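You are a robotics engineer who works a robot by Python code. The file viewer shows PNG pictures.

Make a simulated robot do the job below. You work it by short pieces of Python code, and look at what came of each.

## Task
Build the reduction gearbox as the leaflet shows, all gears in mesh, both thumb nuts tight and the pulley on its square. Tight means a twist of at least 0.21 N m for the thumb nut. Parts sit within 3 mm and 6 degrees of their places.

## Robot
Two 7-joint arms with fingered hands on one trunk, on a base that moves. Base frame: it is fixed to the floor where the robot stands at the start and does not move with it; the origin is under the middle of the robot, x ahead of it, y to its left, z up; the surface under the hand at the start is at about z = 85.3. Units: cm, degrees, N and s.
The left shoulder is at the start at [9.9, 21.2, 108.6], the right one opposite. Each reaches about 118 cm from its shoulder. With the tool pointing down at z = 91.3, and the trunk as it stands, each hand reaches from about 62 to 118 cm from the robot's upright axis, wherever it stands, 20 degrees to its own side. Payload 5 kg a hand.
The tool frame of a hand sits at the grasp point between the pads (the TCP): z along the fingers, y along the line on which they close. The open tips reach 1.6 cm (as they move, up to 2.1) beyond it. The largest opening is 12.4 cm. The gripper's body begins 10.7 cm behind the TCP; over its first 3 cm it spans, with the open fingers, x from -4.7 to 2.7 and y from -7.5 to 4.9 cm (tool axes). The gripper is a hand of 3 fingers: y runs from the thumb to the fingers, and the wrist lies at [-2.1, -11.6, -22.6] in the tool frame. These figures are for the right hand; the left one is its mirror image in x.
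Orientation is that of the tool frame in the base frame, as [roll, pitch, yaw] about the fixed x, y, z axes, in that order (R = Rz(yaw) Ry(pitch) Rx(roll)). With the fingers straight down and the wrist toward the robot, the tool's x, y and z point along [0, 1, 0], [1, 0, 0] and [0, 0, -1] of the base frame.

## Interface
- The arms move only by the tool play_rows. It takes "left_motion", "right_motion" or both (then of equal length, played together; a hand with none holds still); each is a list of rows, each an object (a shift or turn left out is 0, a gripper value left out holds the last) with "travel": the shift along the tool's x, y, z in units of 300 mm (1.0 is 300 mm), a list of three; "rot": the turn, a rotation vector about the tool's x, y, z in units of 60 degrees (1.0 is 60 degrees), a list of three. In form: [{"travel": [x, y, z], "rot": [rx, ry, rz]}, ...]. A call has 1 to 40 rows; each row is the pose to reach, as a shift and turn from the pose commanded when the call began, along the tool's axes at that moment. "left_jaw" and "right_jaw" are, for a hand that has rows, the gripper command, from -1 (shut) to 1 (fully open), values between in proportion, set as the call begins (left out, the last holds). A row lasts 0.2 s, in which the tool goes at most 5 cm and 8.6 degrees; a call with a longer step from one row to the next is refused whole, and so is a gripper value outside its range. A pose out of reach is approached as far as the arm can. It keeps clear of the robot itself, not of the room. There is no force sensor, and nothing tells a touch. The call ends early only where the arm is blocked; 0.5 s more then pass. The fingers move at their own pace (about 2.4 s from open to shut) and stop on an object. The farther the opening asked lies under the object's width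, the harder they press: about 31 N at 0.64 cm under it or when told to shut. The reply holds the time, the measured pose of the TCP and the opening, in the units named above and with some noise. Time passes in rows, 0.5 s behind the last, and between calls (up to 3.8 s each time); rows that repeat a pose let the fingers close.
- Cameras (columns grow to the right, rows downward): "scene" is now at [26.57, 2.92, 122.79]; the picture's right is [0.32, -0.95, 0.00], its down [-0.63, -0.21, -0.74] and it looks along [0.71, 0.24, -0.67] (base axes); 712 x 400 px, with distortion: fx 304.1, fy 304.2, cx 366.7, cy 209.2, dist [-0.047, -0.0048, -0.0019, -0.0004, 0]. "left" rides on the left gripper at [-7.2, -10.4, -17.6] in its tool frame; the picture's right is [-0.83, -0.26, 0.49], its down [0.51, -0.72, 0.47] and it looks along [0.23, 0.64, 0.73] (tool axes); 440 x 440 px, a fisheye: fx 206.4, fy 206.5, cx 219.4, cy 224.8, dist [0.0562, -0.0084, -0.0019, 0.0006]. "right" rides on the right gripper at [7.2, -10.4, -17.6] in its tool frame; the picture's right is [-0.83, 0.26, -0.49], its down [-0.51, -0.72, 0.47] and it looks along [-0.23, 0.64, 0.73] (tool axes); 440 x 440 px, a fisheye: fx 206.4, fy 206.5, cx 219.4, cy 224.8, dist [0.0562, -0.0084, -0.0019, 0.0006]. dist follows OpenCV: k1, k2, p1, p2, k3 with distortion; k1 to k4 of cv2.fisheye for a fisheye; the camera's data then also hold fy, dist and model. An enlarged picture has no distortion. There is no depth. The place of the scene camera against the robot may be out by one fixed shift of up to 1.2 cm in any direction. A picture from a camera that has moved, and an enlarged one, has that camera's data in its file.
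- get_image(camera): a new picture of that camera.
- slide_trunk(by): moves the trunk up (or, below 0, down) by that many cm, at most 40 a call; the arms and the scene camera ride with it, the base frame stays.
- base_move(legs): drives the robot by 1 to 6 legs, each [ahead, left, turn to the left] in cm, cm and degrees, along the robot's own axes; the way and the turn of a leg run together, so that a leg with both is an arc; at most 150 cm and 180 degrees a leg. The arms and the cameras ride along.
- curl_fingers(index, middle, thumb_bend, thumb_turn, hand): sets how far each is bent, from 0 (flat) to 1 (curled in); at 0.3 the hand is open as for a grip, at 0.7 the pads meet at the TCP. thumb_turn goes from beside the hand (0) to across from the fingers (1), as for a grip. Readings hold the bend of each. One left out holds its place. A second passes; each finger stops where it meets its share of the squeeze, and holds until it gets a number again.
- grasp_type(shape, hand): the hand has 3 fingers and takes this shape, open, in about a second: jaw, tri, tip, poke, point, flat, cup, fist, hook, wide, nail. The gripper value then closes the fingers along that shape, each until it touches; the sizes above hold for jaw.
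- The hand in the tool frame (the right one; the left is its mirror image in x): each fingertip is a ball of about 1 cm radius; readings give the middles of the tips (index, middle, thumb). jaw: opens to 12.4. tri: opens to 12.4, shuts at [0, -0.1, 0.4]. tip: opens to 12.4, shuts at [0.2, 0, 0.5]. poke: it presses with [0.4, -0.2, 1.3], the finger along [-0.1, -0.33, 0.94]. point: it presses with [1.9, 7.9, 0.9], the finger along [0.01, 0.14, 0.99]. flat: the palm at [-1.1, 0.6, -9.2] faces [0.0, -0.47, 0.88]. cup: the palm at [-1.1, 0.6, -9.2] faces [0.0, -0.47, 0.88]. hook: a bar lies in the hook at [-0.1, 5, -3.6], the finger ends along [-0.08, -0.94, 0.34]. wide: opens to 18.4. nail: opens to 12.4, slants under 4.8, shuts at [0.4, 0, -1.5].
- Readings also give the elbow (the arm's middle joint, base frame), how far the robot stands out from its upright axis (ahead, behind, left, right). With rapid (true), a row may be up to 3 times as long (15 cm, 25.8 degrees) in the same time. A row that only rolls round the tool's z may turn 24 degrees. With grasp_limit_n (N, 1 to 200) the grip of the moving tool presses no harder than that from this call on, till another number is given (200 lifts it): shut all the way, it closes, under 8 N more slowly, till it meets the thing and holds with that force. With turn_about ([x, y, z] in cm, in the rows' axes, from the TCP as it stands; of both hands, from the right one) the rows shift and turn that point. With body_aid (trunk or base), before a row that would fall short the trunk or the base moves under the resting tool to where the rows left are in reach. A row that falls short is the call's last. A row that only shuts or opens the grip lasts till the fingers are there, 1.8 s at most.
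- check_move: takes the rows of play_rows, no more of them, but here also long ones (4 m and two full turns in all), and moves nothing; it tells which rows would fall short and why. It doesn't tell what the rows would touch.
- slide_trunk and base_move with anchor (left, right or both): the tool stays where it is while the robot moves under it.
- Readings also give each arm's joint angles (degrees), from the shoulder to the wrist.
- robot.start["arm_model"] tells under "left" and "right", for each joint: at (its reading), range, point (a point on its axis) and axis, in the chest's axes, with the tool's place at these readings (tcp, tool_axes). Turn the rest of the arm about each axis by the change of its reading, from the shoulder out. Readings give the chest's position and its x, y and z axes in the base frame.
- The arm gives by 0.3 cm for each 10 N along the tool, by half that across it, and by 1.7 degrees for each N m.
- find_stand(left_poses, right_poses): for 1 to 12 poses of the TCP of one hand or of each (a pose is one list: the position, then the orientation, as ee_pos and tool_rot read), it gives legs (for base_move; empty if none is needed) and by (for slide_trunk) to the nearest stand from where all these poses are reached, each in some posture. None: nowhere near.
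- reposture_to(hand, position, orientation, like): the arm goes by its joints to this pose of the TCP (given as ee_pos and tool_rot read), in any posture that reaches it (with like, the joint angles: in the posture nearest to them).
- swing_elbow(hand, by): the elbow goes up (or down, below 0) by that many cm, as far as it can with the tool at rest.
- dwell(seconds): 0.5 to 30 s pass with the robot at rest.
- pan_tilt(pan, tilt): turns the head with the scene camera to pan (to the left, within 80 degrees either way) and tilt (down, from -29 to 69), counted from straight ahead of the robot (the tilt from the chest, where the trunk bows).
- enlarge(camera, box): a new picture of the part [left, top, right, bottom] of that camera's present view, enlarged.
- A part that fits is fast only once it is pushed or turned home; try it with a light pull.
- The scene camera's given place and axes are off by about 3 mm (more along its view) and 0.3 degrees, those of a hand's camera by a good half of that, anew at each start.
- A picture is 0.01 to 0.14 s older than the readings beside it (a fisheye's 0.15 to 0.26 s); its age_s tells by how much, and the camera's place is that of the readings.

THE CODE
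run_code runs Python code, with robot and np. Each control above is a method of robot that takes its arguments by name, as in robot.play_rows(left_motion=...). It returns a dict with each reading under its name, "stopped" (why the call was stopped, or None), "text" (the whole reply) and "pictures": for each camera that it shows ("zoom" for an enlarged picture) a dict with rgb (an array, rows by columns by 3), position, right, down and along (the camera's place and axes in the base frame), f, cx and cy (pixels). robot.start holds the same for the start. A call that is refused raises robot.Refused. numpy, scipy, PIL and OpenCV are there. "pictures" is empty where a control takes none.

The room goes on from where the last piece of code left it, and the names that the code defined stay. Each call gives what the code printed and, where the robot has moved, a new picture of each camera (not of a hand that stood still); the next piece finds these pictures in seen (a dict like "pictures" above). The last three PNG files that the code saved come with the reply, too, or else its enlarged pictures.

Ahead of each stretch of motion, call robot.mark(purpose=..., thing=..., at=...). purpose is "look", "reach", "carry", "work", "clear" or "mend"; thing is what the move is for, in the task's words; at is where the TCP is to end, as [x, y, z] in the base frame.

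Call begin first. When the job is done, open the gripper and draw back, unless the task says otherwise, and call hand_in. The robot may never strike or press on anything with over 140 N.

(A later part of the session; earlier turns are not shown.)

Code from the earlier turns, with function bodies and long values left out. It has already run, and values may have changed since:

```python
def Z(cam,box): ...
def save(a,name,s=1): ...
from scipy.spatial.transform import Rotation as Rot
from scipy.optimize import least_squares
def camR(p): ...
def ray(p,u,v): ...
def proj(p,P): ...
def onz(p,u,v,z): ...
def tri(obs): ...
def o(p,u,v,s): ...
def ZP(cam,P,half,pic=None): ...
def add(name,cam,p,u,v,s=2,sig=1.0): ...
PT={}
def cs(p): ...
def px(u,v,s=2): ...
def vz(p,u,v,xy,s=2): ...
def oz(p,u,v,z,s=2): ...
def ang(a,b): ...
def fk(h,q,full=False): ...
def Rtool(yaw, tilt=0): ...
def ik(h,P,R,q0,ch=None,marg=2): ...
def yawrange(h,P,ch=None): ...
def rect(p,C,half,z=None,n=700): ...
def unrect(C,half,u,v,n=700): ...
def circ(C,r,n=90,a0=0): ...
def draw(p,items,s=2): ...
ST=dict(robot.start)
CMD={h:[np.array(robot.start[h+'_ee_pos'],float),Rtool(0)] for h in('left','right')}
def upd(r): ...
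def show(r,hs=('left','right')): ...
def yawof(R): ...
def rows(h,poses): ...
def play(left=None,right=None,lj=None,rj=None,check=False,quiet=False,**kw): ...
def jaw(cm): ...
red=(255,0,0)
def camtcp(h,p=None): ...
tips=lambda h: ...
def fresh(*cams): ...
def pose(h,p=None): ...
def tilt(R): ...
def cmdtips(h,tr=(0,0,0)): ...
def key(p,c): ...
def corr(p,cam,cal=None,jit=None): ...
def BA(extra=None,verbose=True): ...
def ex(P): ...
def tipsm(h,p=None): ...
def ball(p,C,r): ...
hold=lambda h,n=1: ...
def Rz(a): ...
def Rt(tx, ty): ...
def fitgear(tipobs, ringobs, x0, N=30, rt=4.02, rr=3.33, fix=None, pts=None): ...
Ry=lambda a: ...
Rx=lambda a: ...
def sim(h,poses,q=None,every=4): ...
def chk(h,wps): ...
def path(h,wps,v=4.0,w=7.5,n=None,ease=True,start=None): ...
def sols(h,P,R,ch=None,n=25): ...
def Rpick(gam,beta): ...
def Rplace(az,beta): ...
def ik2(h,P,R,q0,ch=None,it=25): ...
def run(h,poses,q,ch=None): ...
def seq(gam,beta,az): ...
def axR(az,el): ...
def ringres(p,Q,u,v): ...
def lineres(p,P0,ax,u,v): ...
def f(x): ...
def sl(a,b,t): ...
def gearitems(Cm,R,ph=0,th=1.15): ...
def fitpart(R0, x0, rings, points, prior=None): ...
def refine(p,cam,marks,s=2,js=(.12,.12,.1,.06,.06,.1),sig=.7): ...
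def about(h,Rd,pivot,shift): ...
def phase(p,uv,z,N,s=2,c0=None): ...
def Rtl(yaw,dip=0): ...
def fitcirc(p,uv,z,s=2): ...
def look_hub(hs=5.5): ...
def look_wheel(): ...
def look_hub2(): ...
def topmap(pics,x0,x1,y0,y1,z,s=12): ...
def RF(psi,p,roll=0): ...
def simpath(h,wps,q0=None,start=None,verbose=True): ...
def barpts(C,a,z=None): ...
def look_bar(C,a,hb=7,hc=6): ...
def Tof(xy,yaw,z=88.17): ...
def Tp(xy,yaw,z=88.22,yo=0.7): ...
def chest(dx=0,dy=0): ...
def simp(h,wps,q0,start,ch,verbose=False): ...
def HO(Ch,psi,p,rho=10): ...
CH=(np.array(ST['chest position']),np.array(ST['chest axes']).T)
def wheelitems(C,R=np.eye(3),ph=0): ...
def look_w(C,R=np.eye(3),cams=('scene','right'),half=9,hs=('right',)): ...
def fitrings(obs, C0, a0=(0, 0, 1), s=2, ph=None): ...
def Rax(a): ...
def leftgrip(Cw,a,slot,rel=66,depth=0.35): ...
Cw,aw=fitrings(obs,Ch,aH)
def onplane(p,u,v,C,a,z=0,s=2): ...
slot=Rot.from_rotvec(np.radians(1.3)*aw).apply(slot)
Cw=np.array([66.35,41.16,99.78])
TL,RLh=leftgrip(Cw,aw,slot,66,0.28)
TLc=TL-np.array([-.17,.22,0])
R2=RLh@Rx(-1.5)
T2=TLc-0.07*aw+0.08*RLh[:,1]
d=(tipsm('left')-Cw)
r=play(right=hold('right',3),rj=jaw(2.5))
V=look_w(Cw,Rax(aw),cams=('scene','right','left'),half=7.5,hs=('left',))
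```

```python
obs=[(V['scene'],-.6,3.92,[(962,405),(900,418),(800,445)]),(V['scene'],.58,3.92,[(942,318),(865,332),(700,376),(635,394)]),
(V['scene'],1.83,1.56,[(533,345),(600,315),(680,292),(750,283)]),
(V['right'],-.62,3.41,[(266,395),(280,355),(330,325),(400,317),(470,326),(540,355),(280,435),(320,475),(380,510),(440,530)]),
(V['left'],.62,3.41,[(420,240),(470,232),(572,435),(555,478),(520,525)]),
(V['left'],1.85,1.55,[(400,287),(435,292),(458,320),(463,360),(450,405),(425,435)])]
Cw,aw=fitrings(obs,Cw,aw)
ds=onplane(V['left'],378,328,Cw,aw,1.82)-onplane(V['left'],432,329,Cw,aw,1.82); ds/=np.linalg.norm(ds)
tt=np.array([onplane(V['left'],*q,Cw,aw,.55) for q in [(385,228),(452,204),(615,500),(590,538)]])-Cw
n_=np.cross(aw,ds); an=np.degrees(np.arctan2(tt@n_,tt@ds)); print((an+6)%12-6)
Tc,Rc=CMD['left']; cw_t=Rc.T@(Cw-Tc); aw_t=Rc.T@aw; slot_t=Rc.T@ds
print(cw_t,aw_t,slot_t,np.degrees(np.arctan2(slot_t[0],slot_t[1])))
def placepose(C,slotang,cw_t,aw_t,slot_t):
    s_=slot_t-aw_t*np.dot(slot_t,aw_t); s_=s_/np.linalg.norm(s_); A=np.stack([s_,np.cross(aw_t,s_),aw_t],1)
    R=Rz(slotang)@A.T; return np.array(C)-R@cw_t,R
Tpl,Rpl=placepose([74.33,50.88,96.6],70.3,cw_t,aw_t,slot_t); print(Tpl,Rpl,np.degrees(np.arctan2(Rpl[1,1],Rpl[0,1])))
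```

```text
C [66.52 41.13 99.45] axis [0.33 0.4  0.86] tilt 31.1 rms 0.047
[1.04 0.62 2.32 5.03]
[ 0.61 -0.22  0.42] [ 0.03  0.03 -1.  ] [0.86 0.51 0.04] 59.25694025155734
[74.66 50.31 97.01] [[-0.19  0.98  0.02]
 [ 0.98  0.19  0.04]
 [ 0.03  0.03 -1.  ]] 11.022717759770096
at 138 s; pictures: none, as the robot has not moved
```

```python
TRc,RRc=CMD['right']
pr=path('right',[(TRc-4.5*RRc[:,2],RRc),([63,27,104.5],RF(55,36))],v=[1.3,2.2])
Tc,Rc=CMD['left']
pl=hold('left',4)+path('left',[((Tc+Tpl)/2+[0,0,1.6],sl(Rc,Rpl,.62)),(Tpl+[-.3,-.4,1.3],Rpl),(Tpl+[0,0,-0.2],Rpl)],v=[1.5,1.5,.7],w=5)
print(len(pl),len(pr))
r=play(left=pl,right=pr,check=True)
low=[(p+R@cw_t,R@aw_t) for p,R in pl]
for C_,a_ in low[4::2]:
    P=C_+circ([0,0,-.65],4,36,0)@Rax(a_).T; print(np.round(C_,1),'lowest',round(P[:,2].min(),1))
simp('right',[(TRc-4.5*RRc[:,2],RRc),([63,27,104.5],RF(55,36)),([80,28,98],RF(15,75)),([85.2,32.7,92],Rtool(0))],ST['right_joint angles'],CMD['right'],CH,True)
```

```text
18 10
18 every row is in reach
left fingertips at the last pose, as now bent (base frame): [[79.0, 50.6, 96.4], [78.7, 53.1, 96.5], [70.0, 49.8, 96.3]]
right fingertips at the last pose, as now bent (base frame): [[63.2, 29.1, 105.9], [65.1, 27.8, 105.9], [62.2, 26.4, 102.4]]
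[66.9 41.6 99.5] lowest 97.0
[68.1 43.1 99.6] lowest 97.4
[69.5 44.9 99.6] lowest 97.9
[71.1 46.9 99.6] lowest 98.2
[73.2 49.5 98.7] lowest 97.7
[74.2 50.7 97.5] lowest 96.9
[74.3 50.9 96.5] lowest 95.8
   [ 61.9  35.6 103.2] err 0.01 marg 24.7 q [121.  44. -95. 119. -48. -36. 127.] elbow [ 33. -26. 105.] wrist [ 47.  15. 100.]
   [ 63.   27.  104.5] err 0.01 marg 24.7 q [131.  54. -97. 117. -29.  -9. 121.] elbow [ 27. -32. 111.] wrist [ 50.   5. 108.]
   [80 28 98] err 0.02 marg 7.1 q [ 162.   17. -134.   89.   71.  -31.   77.] elbow [ 35.  -7. 134.] wrist [ 64.  22. 117.]
   [85.2 32.7 92. ] err 0.02 marg 12.6 q [ 146.    7. -121.   63.   89.  -53.   61.] elbow [ 41.   1. 124.] wrist [ 74.  31. 115.]
at 138 s; pictures: scene
```

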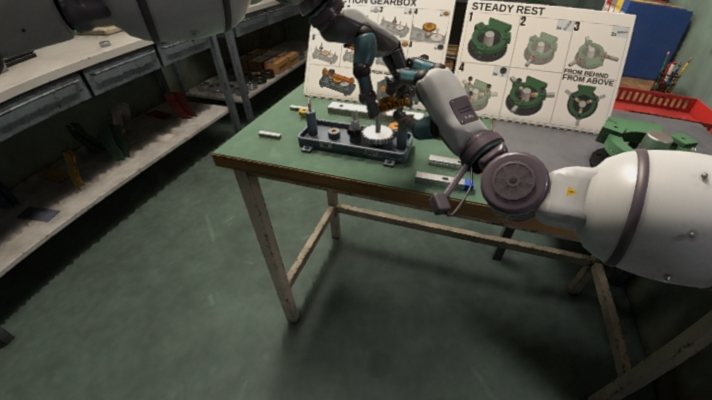

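```python
robot.mark(purpose='carry',thing='brass wheel',at=(Tpl+[0,0,-.2]).tolist())
r=play(left=pl,right=pr)
fresh('scene','right','left')
Tc,Rc=CMD['left']; Cw=Tc+Rc@cw_t; aw=Rc@aw_t
def shaftitems(xy,z0,z1,r_=.58):
    return [(np.array([[xy[0],xy[1],z] for z in np.arange(z0,z1+.01,.25)]),(255,0,255)),(circ([xy[0],xy[1],z1],r_,12,0),(255,0,255))]
def look_p(C,R,items,cams=('scene','right','left'),half=6.5,hs=('left',),dz=-1.5,wi=wheelitems):
    out={}
    for cn,n in zip(cams,'abc'):
        Zq=ZP(cn,np.array(C)+[0,0,dz if cn!='left' else 0],half*(1.45 if cn=='scene' else 1)); q=corr(Zq,cn); out[cn]=q
        it=(wi(C,R) if wi else [])+items
        for h in hs: it+=[(ball(q,t,rr),(0,200,255)) for t,rr in zip(tipsm(h),(.9,.9,1.0))]
        save(draw(q,it),n+'.png')
    return out
V=look_p(Cw,Rax(aw),shaftitems(PT['bMID'],92,94.31)+shaftitems(PT['bOUT'],90,95.3))
```

```text
t 143.0 stopped None
left [74.38, 50.76, 96.89] [178.8, -1.9, 101.0] open 6.77 cmd [74.66 50.31 96.81] 
  tips [[-0.8, 4.4, 0.45], [1.63, 4.64, 0.55], [0.0, -4.66, 0.35]] q [-20.7, 137.1, 55.1, 95.3, 76.6, -59.8, 66.7] elbow [27.9, 76.51, 127.32]
right [63.01, 27.15, 104.42] [126.0, 0.0, 145.1] open 2.76 cmd [ 63.   27.  104.5] 
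  tips [[0.78, 2.19, 0.49], [-1.63, 2.15, 0.45], [0.16, -2.31, 0.3]] q [136.0, 52.9, -102.6, 116.6, -41.8, -11.1, 135.4] elbow [26.91, -32.05, 113.6]
at 143 s; pictures: scene, right, left, a.png, b.png, c.png
```

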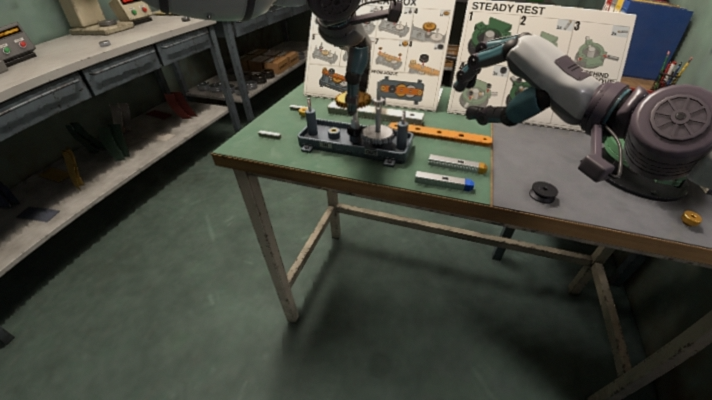

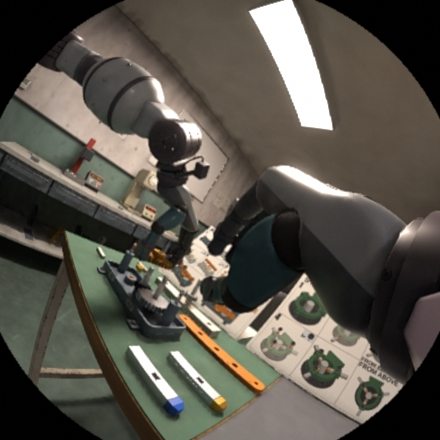

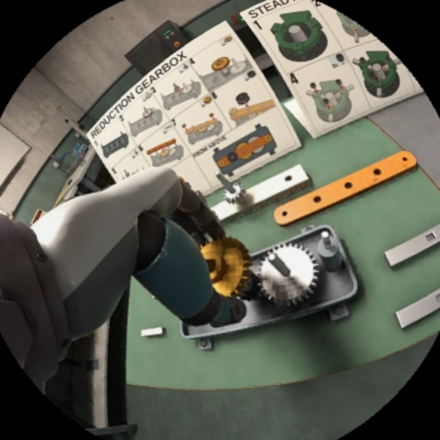

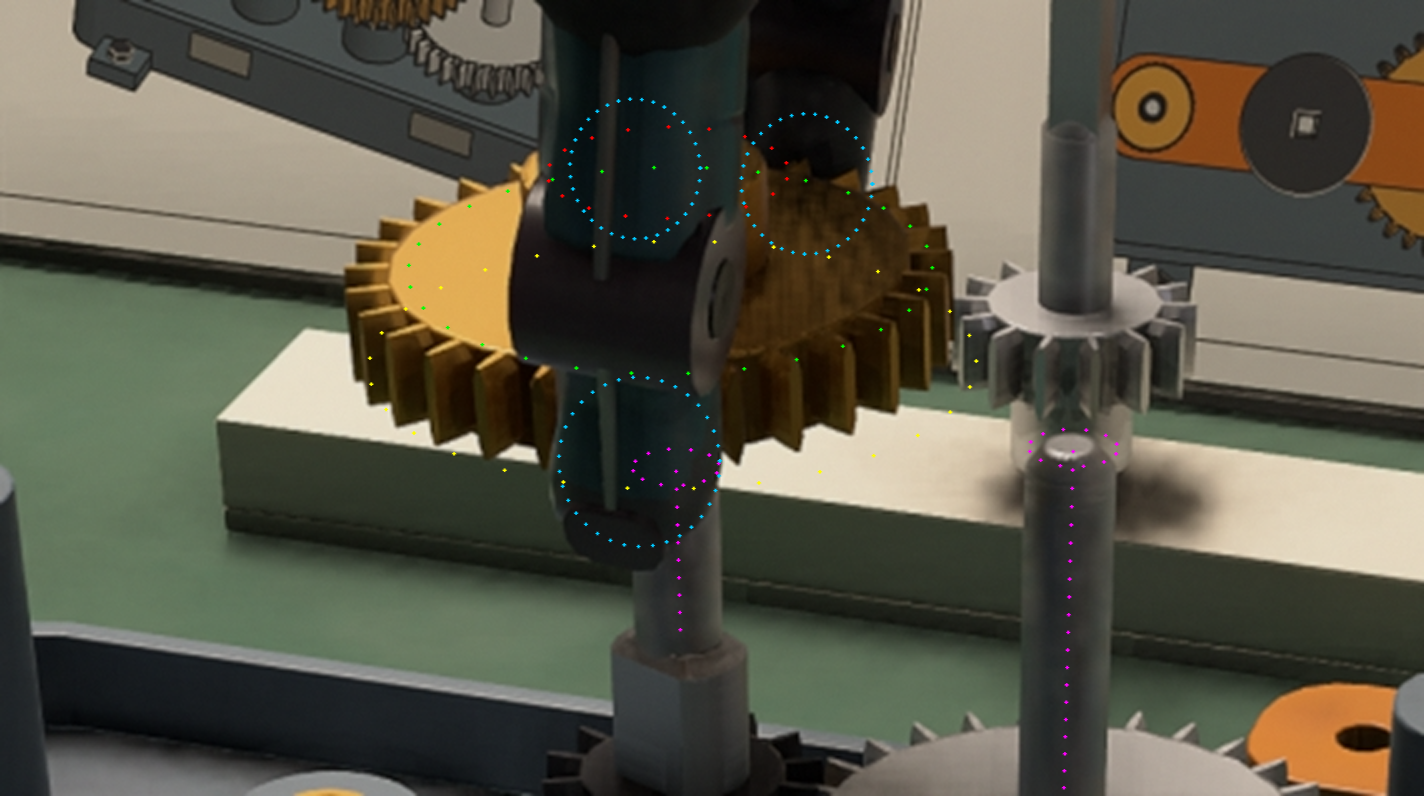

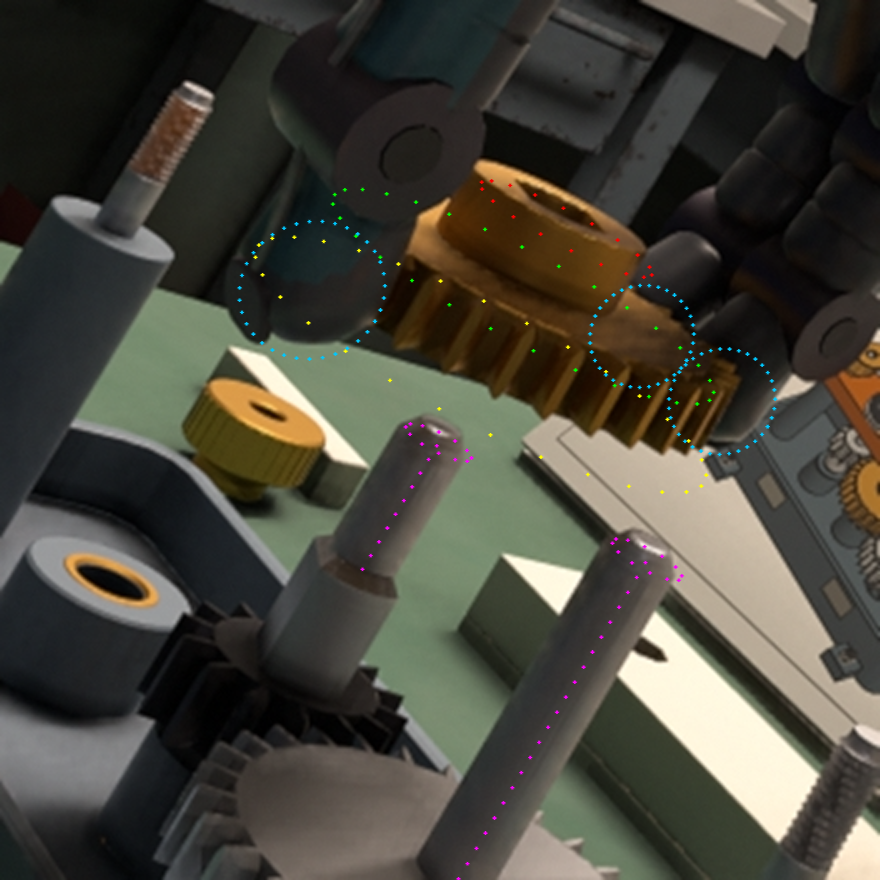

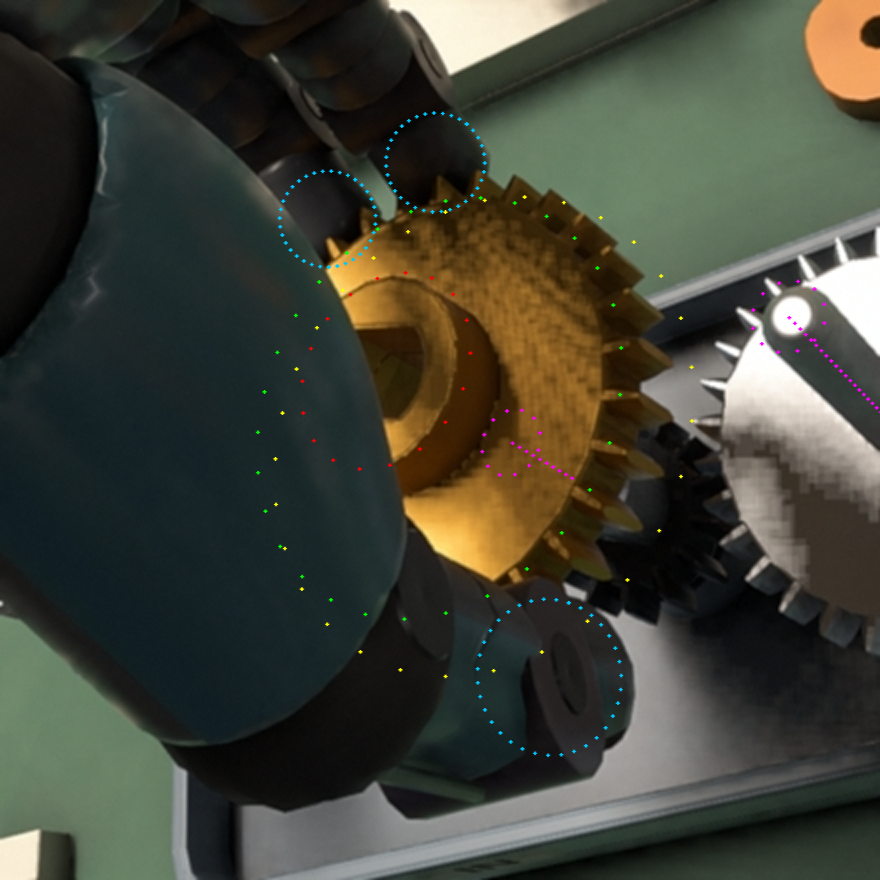

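```python
PT['tOUT']=np.array([74.43,45.38,95.3]); PT['tMID']=np.array([74.33,50.88,94.31])
def shiftcam(q,marks,s=2):
    # small extra turn of an already corrected picture so that known points fit
    def mk(x):
        p=dict(q); R=camR(q); R2=Rot.from_rotvec(np.radians(x)).as_matrix()@R; p['right'],p['down'],p['along']=R2; return p
    def f(x):
        p=mk(x); return np.concatenate([(proj(p,PT[n] if isinstance(n,str) else np.array(n))-px(*uv,s))/.7 for n,uv in marks.items()]+[x/np.array([.5,.5,.15])])
    r=least_squares(f,np.zeros(3)); print('turn',r.x,np.round(r.fun[:-3]*.7,1)); return mk(r.x)
a=shiftcam(V['scene'],{'tOUT':(1069,447),(74.33,50.88,92.3):(678,610)})
b=shiftcam(V['right'],{'tMID':(437,427),'tOUT':(648,543),'studL':(197,94),'studR':(866,741),'bIN':(112,579)})
c=shiftcam(V['left'],{'tOUT':(792,316)})
obs=[(a,.62,3.41,[(390,270),(400,245),(440,210),(495,187),(402,303),(445,335),(500,352),(750,355),(810,342),(870,312),(905,275),(905,240),(870,200),(810,180)]),
(a,-.55,3.92,[(357,375),(395,425),(436,444),(488,458),(738,461),(800,448),(854,432),(896,412),(929,390)]),
(b,1.85,1.55,[(477,166),(500,160),(560,180),(620,220),(644,248),(630,255),(570,232),(500,190)]),
(b,-.55,3.92,[(380,325),(399,347),(442,371),(497,398),(548,419),(592,435),(635,447),(668,453)]),
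(c,.62,3.41,[(601,375),(598,430),(580,480),(545,540),(510,570),(590,290),(550,228),(500,203)]),
(c,1.85,1.55,[(385,278),(425,288),(452,325),(455,365),(440,415),(405,452)])]
Cw,aw=fitrings(obs,Cw,aw)
for k in ((0,1,2,3),(0,1,4,5),(2,3,4,5)): fitrings([obs[i] for i in k],Cw,aw)
ds=onplane(c,358,327,Cw,aw,1.82)-onplane(c,418,326,Cw,aw,1.82); print('slot',np.degrees(np.arctan2(ds[1],ds[0])))
for p_,uv,z_ in ((c,[(333,238),(363,207),(442,176),(478,171),(515,175),(549,190),(579,214)],.55),(a,[(357,375),(395,425),(436,444),(488,458),(738,461),(800,448),(854,432),(896,412),(929,390)],-.55)):
    tt=np.array([onplane(p_,*q,Cw,aw,z_) for q in uv])-Cw; an=np.degrees(np.arctan2(tt[:,1],tt[:,0])); print('teeth-70.3',(an-70.3+6)%12-6)
```

```text
turn [-0.01  0.   -0.1 ] [ 0.6  0.3 -0.6 -0.3]
turn [0.25 0.03 0.12] [ 1.3  0.2 -0.1  0.9 -1.  -2.8  3.2  0.5 -2.7  1. ]
turn [ 0.01  0.17 -0.  ] [-0.  0.]
C [74.3  51.09 96.48] axis [-0.    0.03  1.  ] tilt 1.7 rms 0.049
C [74.24 51.07 96.5 ] axis [0.   0.03 1.  ] tilt 1.6 rms 0.053
C [74.33 51.11 96.46] axis [-0.    0.03  1.  ] tilt 1.4 rms 0.03
C [74.3  51.09 96.49] axis [-0.    0.03  1.  ] tilt 1.9 rms 0.059
slot 70.9819263601224
teeth-70.3 [0.99 1.86 1.29 2.42 2.99 3.46 3.83]
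teeth-70.3 [-0.62  1.15  1.49  1.75  2.08  2.7   2.69  2.33  1.86]
at 143 s; pictures: none, as the robot has not moved
```

```python
Cw=np.array([74.30,51.09,96.48])
T1,R1=about('left',Rz(-1.8)@Rx(1.6),Cw,[0.03,-0.21,0])
robot.mark(purpose='carry',thing='brass wheel',at=(T1+[0,0,-5.95]).tolist())
r=play(left=path('left',[(T1+[0,0,-1.0],R1),(T1+[0,0,-2.0],R1)],v=[.5,.4]))
fresh('scene','right','left')
Cw=np.array([74.33,50.88,94.48])
V=look_p(Cw,np.eye(3),shaftitems(PT['bMID'],92,94.31)+shaftitems(PT['bOUT'],90,95.3))
```

```text
t 144.8 stopped None
left [74.43, 50.51, 94.73] [178.6, -3.3, 99.7] open 6.76 cmd [74.66 50.08 94.78] 
  tips [[-0.8, 4.4, 0.45], [1.63, 4.64, 0.55], [0.0, -4.66, 0.35]] q [-21.7, 137.6, 54.1, 96.0, 74.5, -58.8, 67.3] elbow [28.6, 76.43, 127.1]
at 145 s; pictures: scene, left, a.png, b.png, c.png
```

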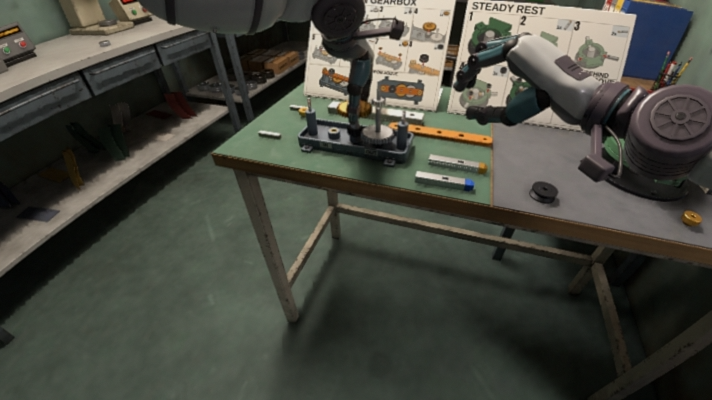

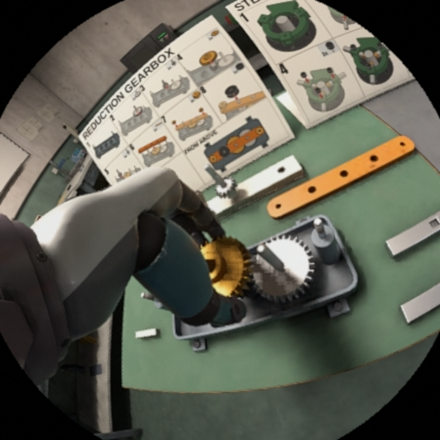

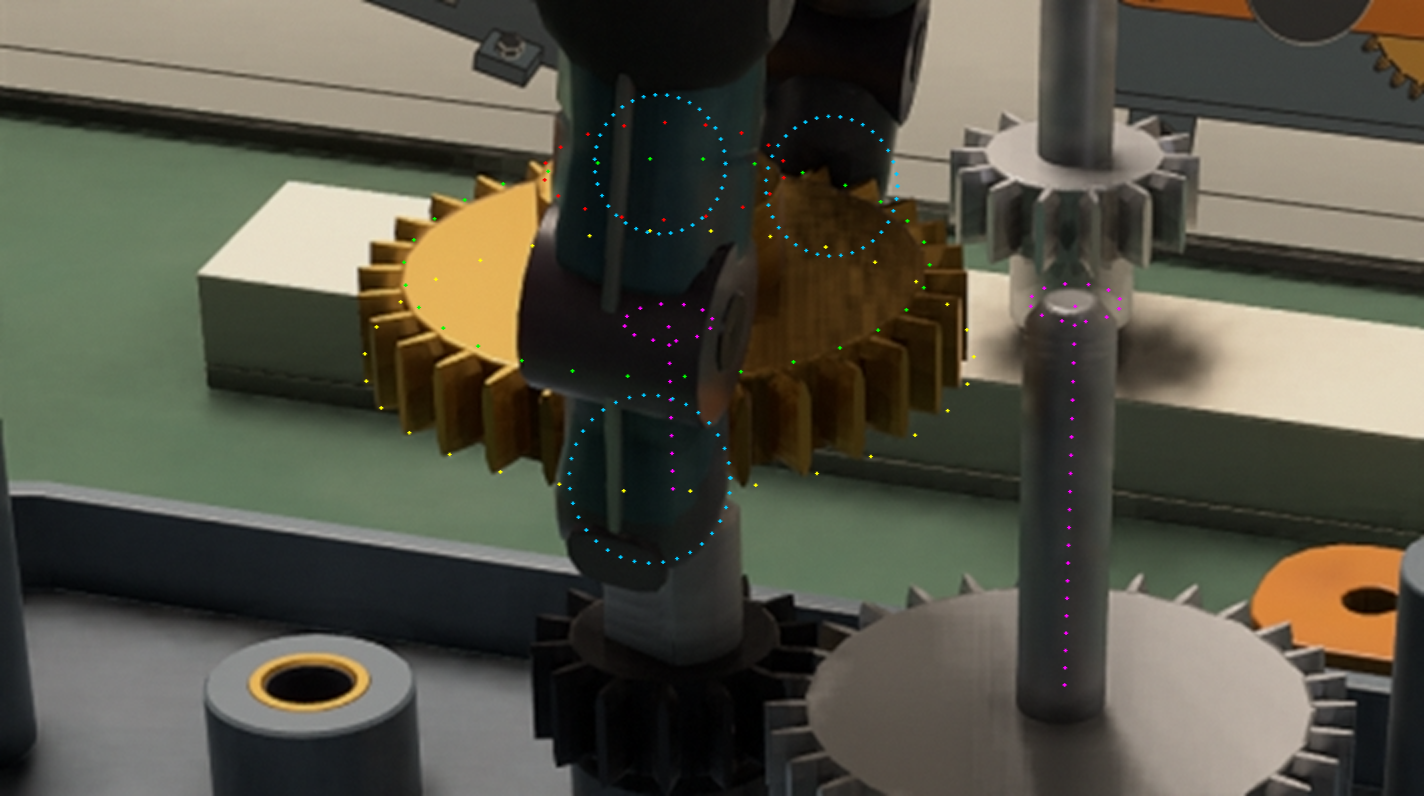

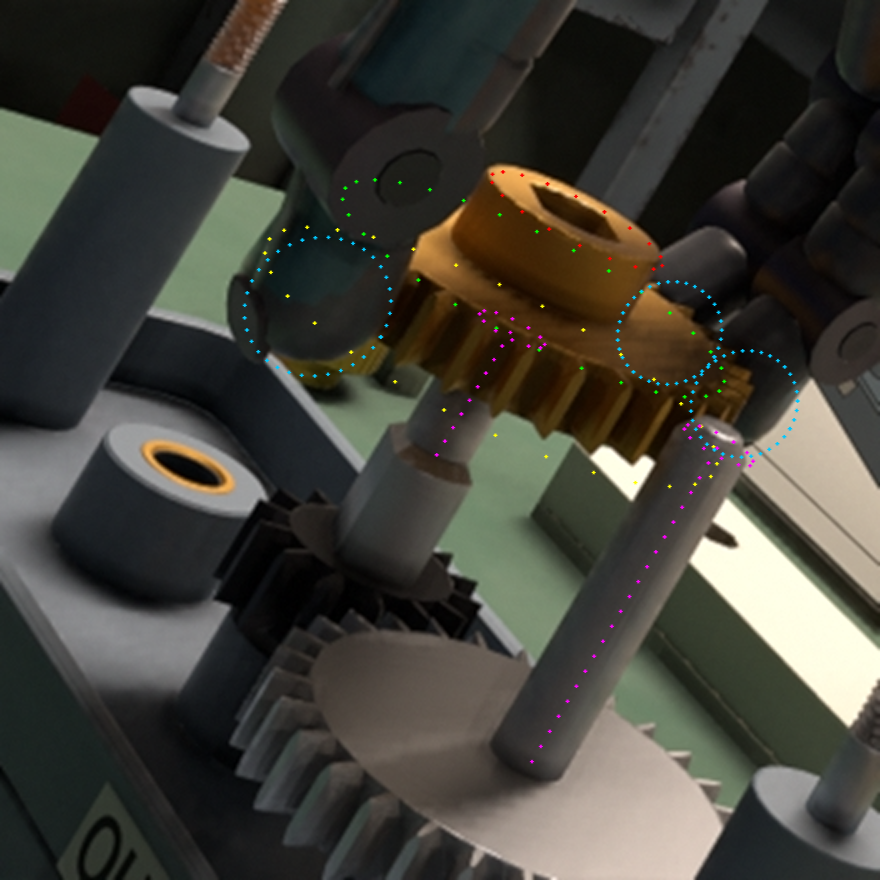

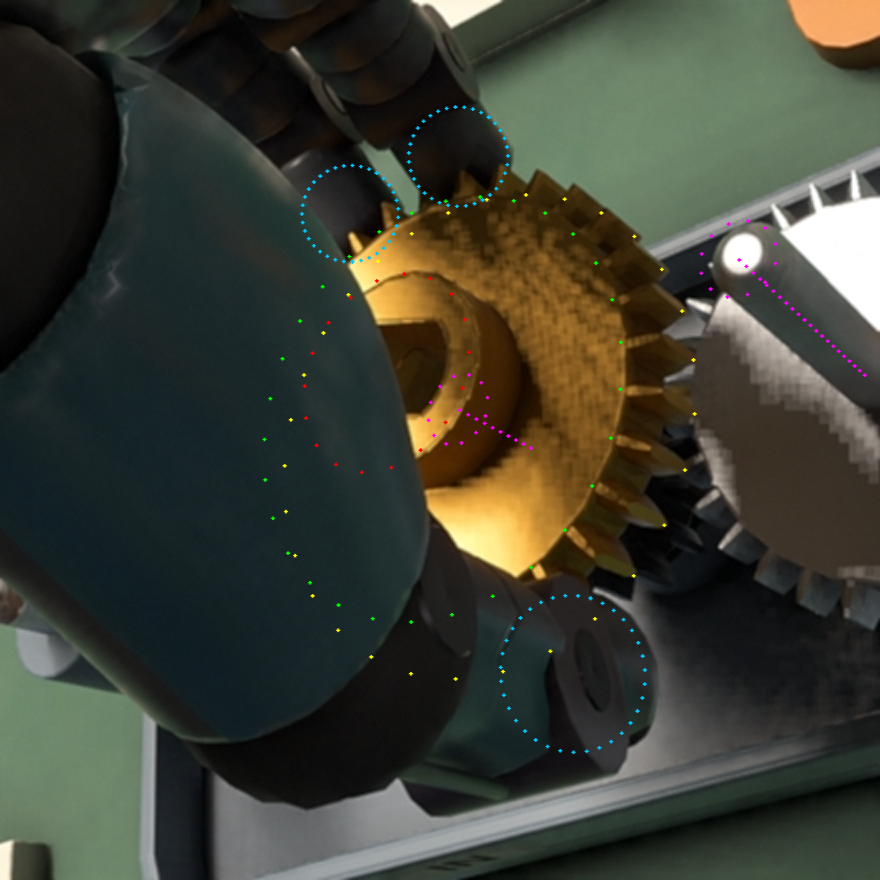

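```python
r=play(left=path('left',[(T1+[0,0,-3.6],R1),(T1+[0,0,-4.6],R1)],v=[.7,.35]))
fresh('scene','right','left')
Cw=np.array([74.33,50.88,91.88])
V=look_p(Cw,np.eye(3),shaftitems(PT['bMID'],92,94.31)+shaftitems(PT['bOUT'],90,95.3),dz=-.5)
```

```text
t 146.5 stopped None
left [74.41, 50.37, 92.37] [178.6, -3.3, 99.6] open 6.66 cmd [74.66 50.08 92.18] 
  tips [[-0.81, 4.33, 0.51], [1.63, 4.64, 0.55], [0.06, -4.58, 0.26]] q [-23.1, 137.9, 53.2, 96.5, 72.5, -57.5, 69.3] elbow [29.45, 76.5, 125.83]
at 147 s; pictures: scene, left, a.png, b.png, c.png
```

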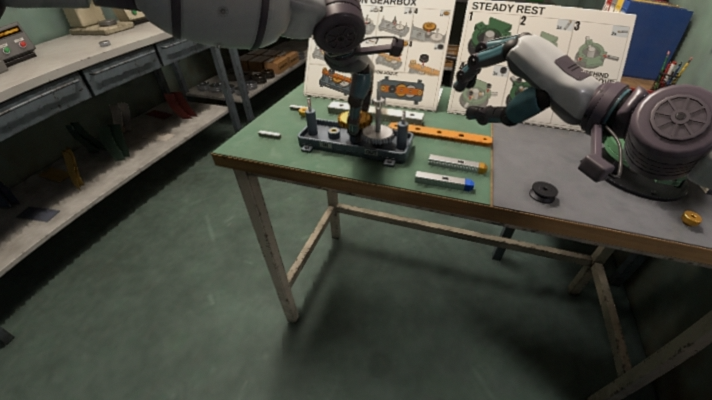

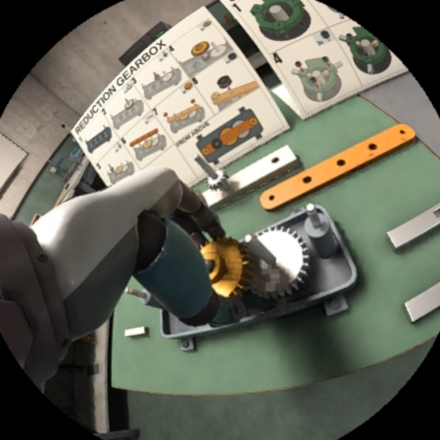

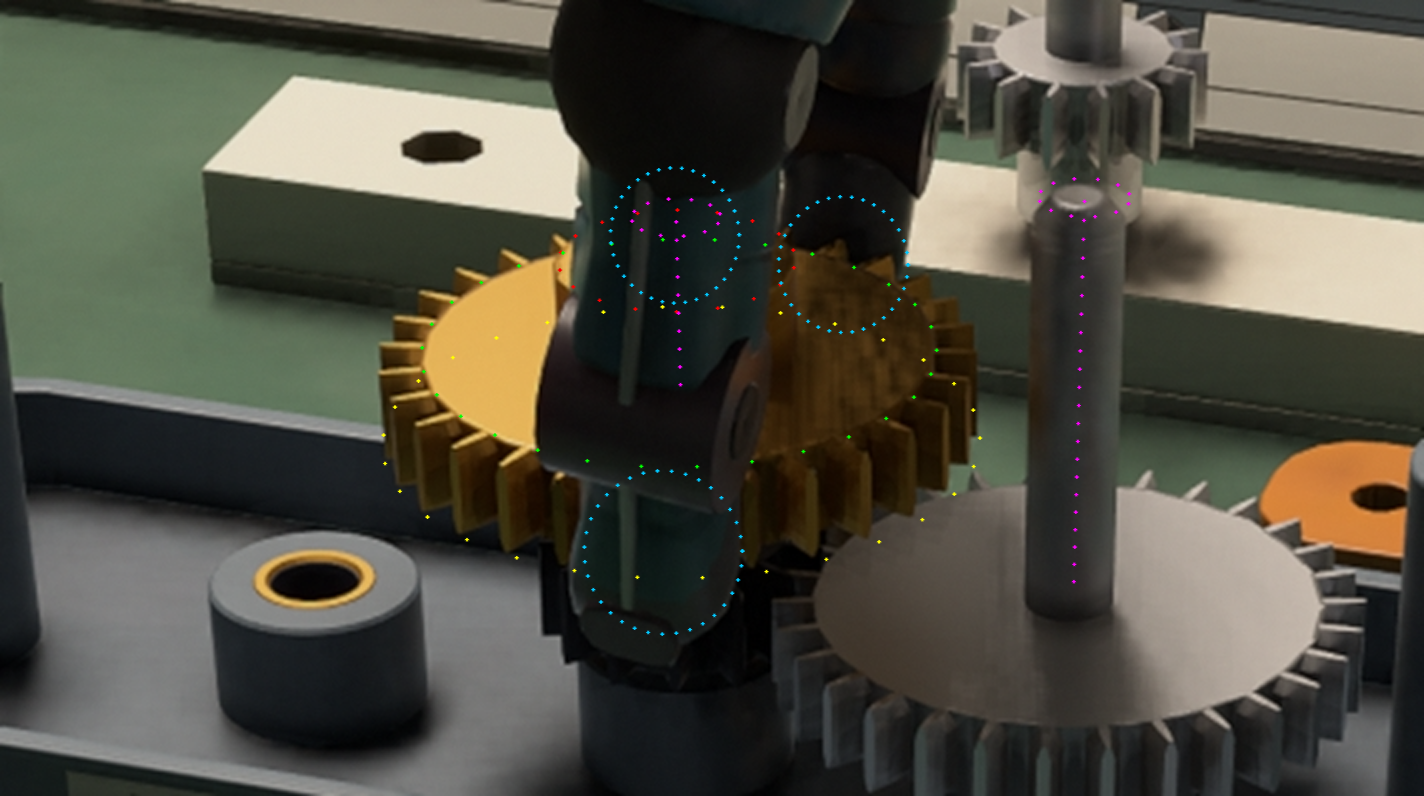

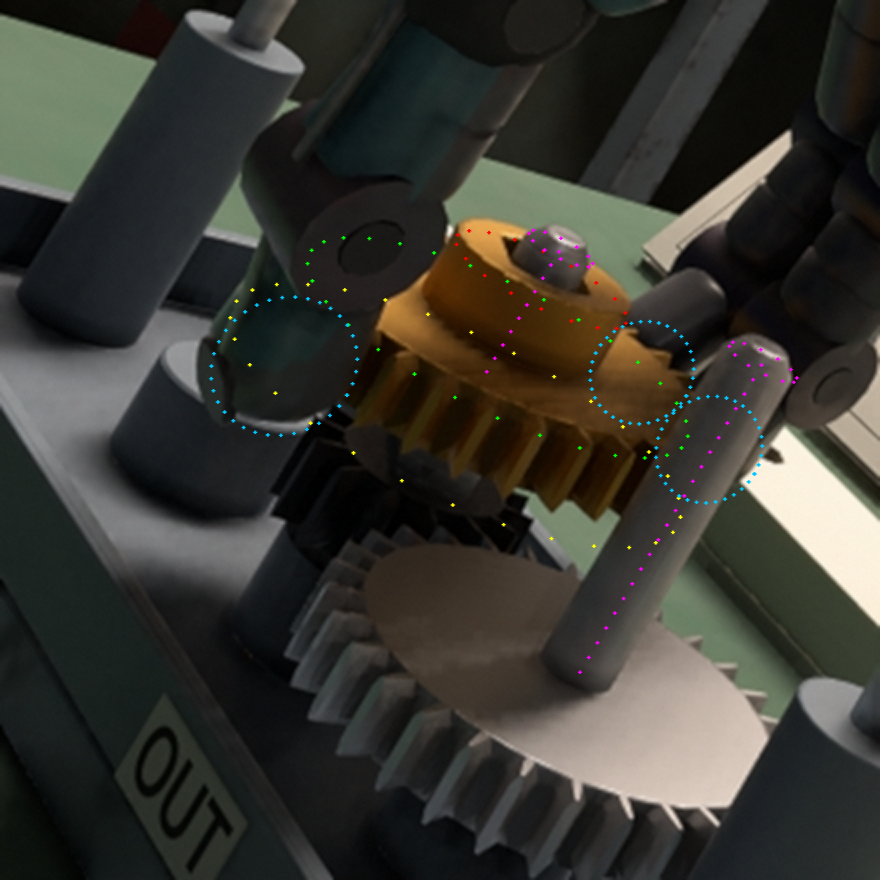

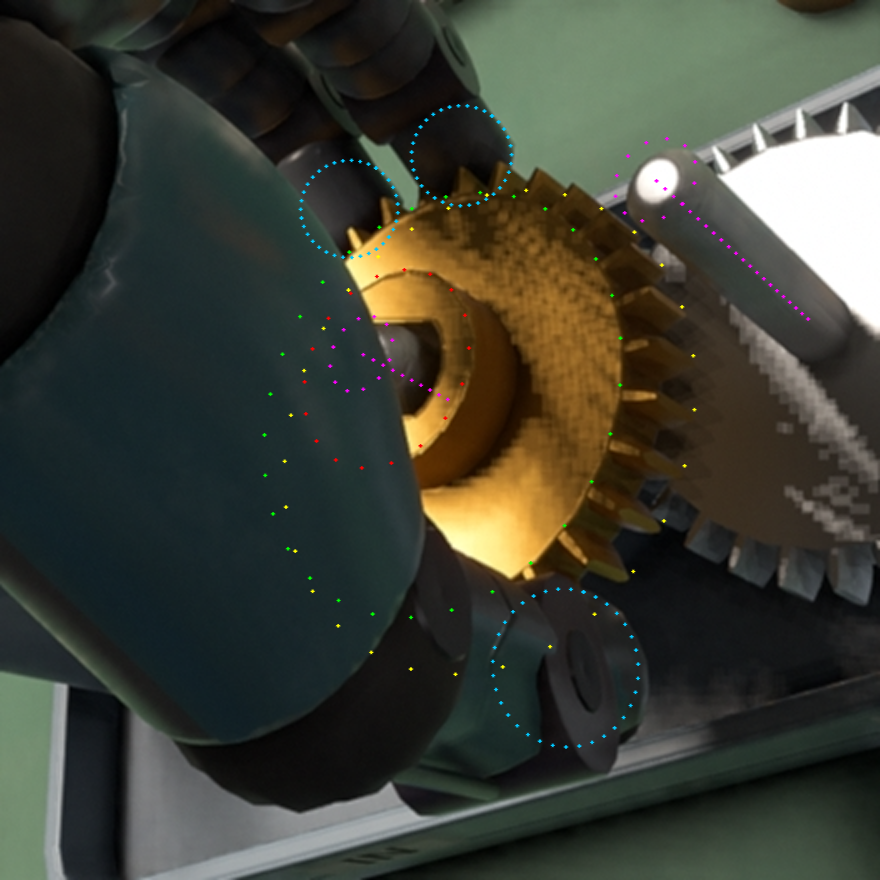

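```python
r=play(left=path('left',[(T1+[0,0,-6.02],R1)],v=.4))
fresh('scene','right','left')
Cw=np.array([74.33,50.88,90.54])
V=look_p(Cw,np.eye(3),shaftitems(PT['bMID'],92,94.31)+shaftitems(PT['bOUT'],90,95.3),dz=0)
```

```text
t 148.4 stopped None
left [74.41, 50.34, 90.85] [178.6, -3.5, 99.7] open 6.66 cmd [74.66 50.08 90.76] 
  tips [[-0.81, 4.33, 0.51], [1.56, 4.47, 0.5], [-0.03, -4.63, 0.45]] q [-25.1, 137.6, 53.7, 96.5, 70.6, -57.1, 70.3] elbow [29.39, 76.49, 125.14]
at 148 s; pictures: scene, left, a.png, b.png, c.png
```

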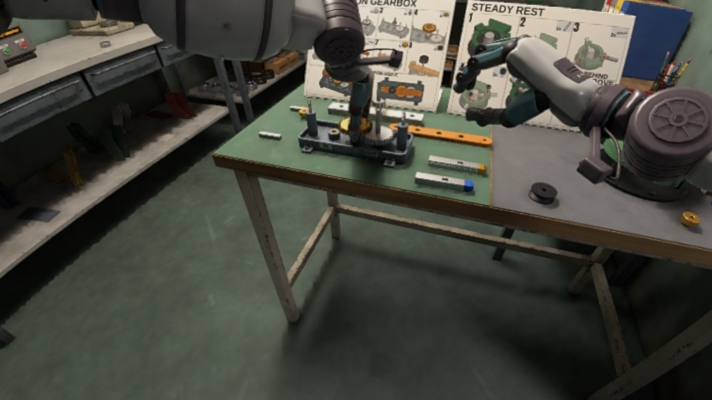

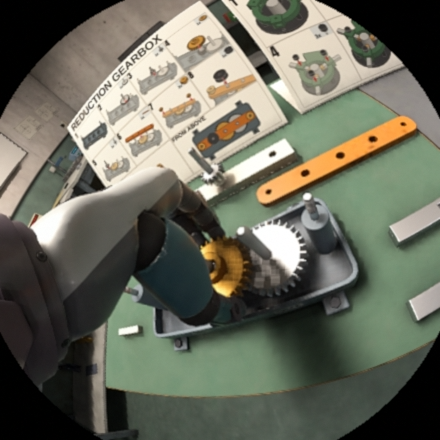

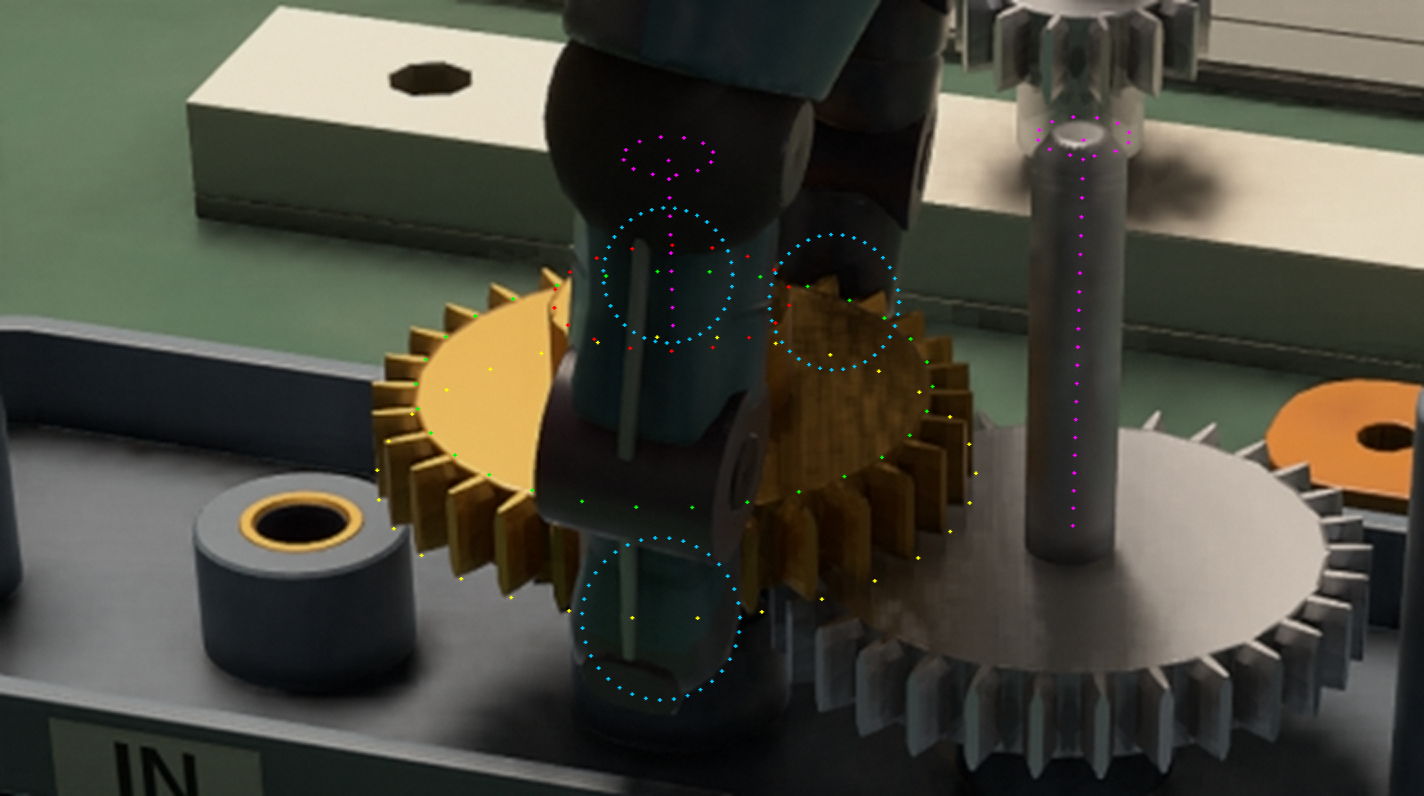

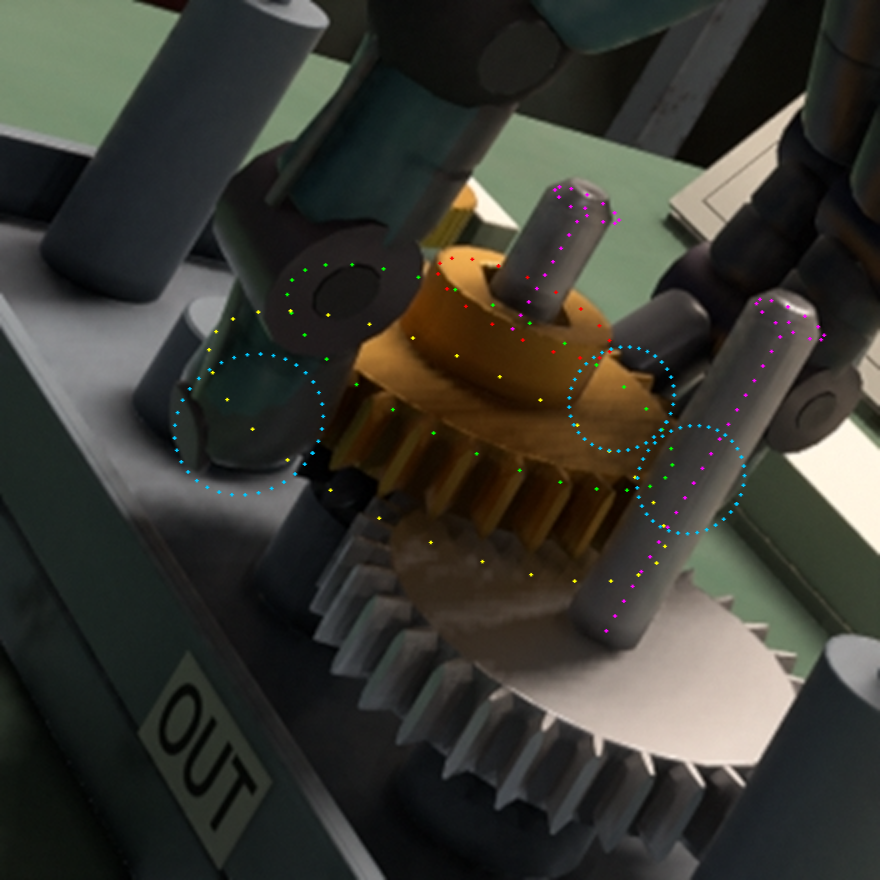

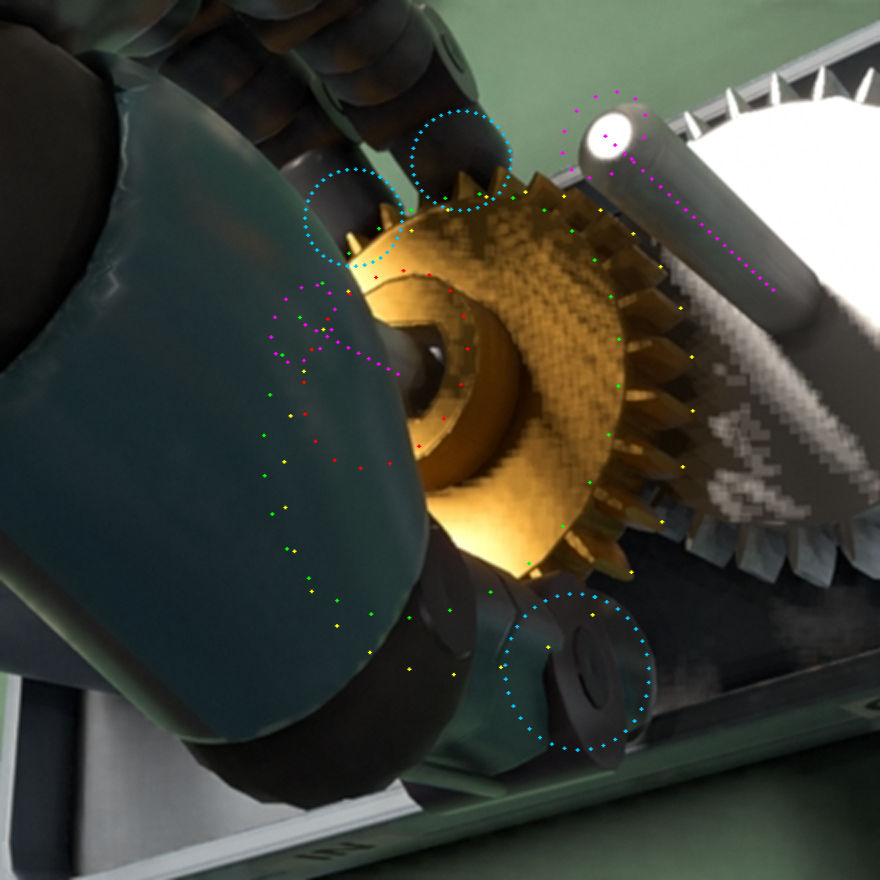

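```python
Tc,Rc=CMD['left']
chk('left',[(Tc+[0,0,7],Rc),([82,50.2,99.3],Rtool(8)),([90.9,49.9,98],Rtool(5)),([90.9,49.9,89.9],Rtool(5)),([90.9,49.9,100],Rtool(5)),([74.2,56.1,98],Rtool(7)),([74.2,56.1,90.8],Rtool(7))])
simp('left',[([82,50.2,99.3],Rtool(8)),([90.9,49.9,98],Rtool(5)),([90.9,49.9,89.9],Rtool(5)),([90.9,49.9,100],Rtool(5)),([74.2,56.1,98],Rtool(7)),([74.2,56.1,90.8],Rtool(7))],ST['left_joint angles'],CMD['left'],CH,True)
A1=ZP('scene',[90.88,50.17,90.5],6); save(draw(corr(A1,'scene'),shaftitems([90.88,50.17],90.16,95.45)+[(circ([90.88,50.17,90.16],2.0,14,0),red)]),'a.png')
A2=ZP('left',[90.88,50.17,90.5],4.5); save(draw(corr(A2,'left'),shaftitems([90.88,50.17],90.16,95.45)+[(circ([90.88,50.17,90.16],2.0,14,0),red)]),'b.png')
```

```text
left hand would fall short: row 3, 4, 5 (row 3: joint 2 at its end (1 is at the shoulder); short by 2.0 cm and 1.0 degrees; another posture of the arm reaches the last pose; with body_aid the robot looks for a place from which the rows are in reach)
left fingertips at the last pose, as now bent (base frame): [[78.4, 56.2, 90.3], [78.3, 58.6, 90.3], [69.5, 55.9, 90.5]]
   [82.  50.2 99.3] err 0.02 marg 6.2 q [-31. 141.  69.  79.  80. -62.  52.] elbow [ 33.  74. 123.] wrist [ 70.  51. 122.]
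   [90.9 49.9 98. ] err 3.7 marg 1.0 q [-44. 146.  85.  60.  76. -64.  38.] elbow [ 37.  70. 116.] wrist [ 78.  54. 120.]
   [90.9 49.9 89.9] err 2.97 marg 1.0 q [-44. 146.  83.  61.  76. -61.  40.] elbow [ 37.  70. 115.] wrist [ 78.  53. 117.]
   [ 90.9  49.9 100. ] err 1.94 marg 1.0 q [-45. 146.  81.  63.  76. -59.  41.] elbow [ 37.  70. 115.] wrist [ 78.  52. 115.]
   [74.2 56.1 98. ] err 0.0 marg 2.2 q [-32. 128.  73.  93.  75. -65.  53.] elbow [ 26.  82. 120.] wrist [ 62.  57. 121.]
   [74.2 56.1 90.8] err 0.0 marg 19.3 q [-34. 128.  68.  95.  71. -59.  57.] elbow [ 26.  82. 118.] wrist [ 62.  57. 113.]
at 148 s; pictures: scene, a.png, b.png
```

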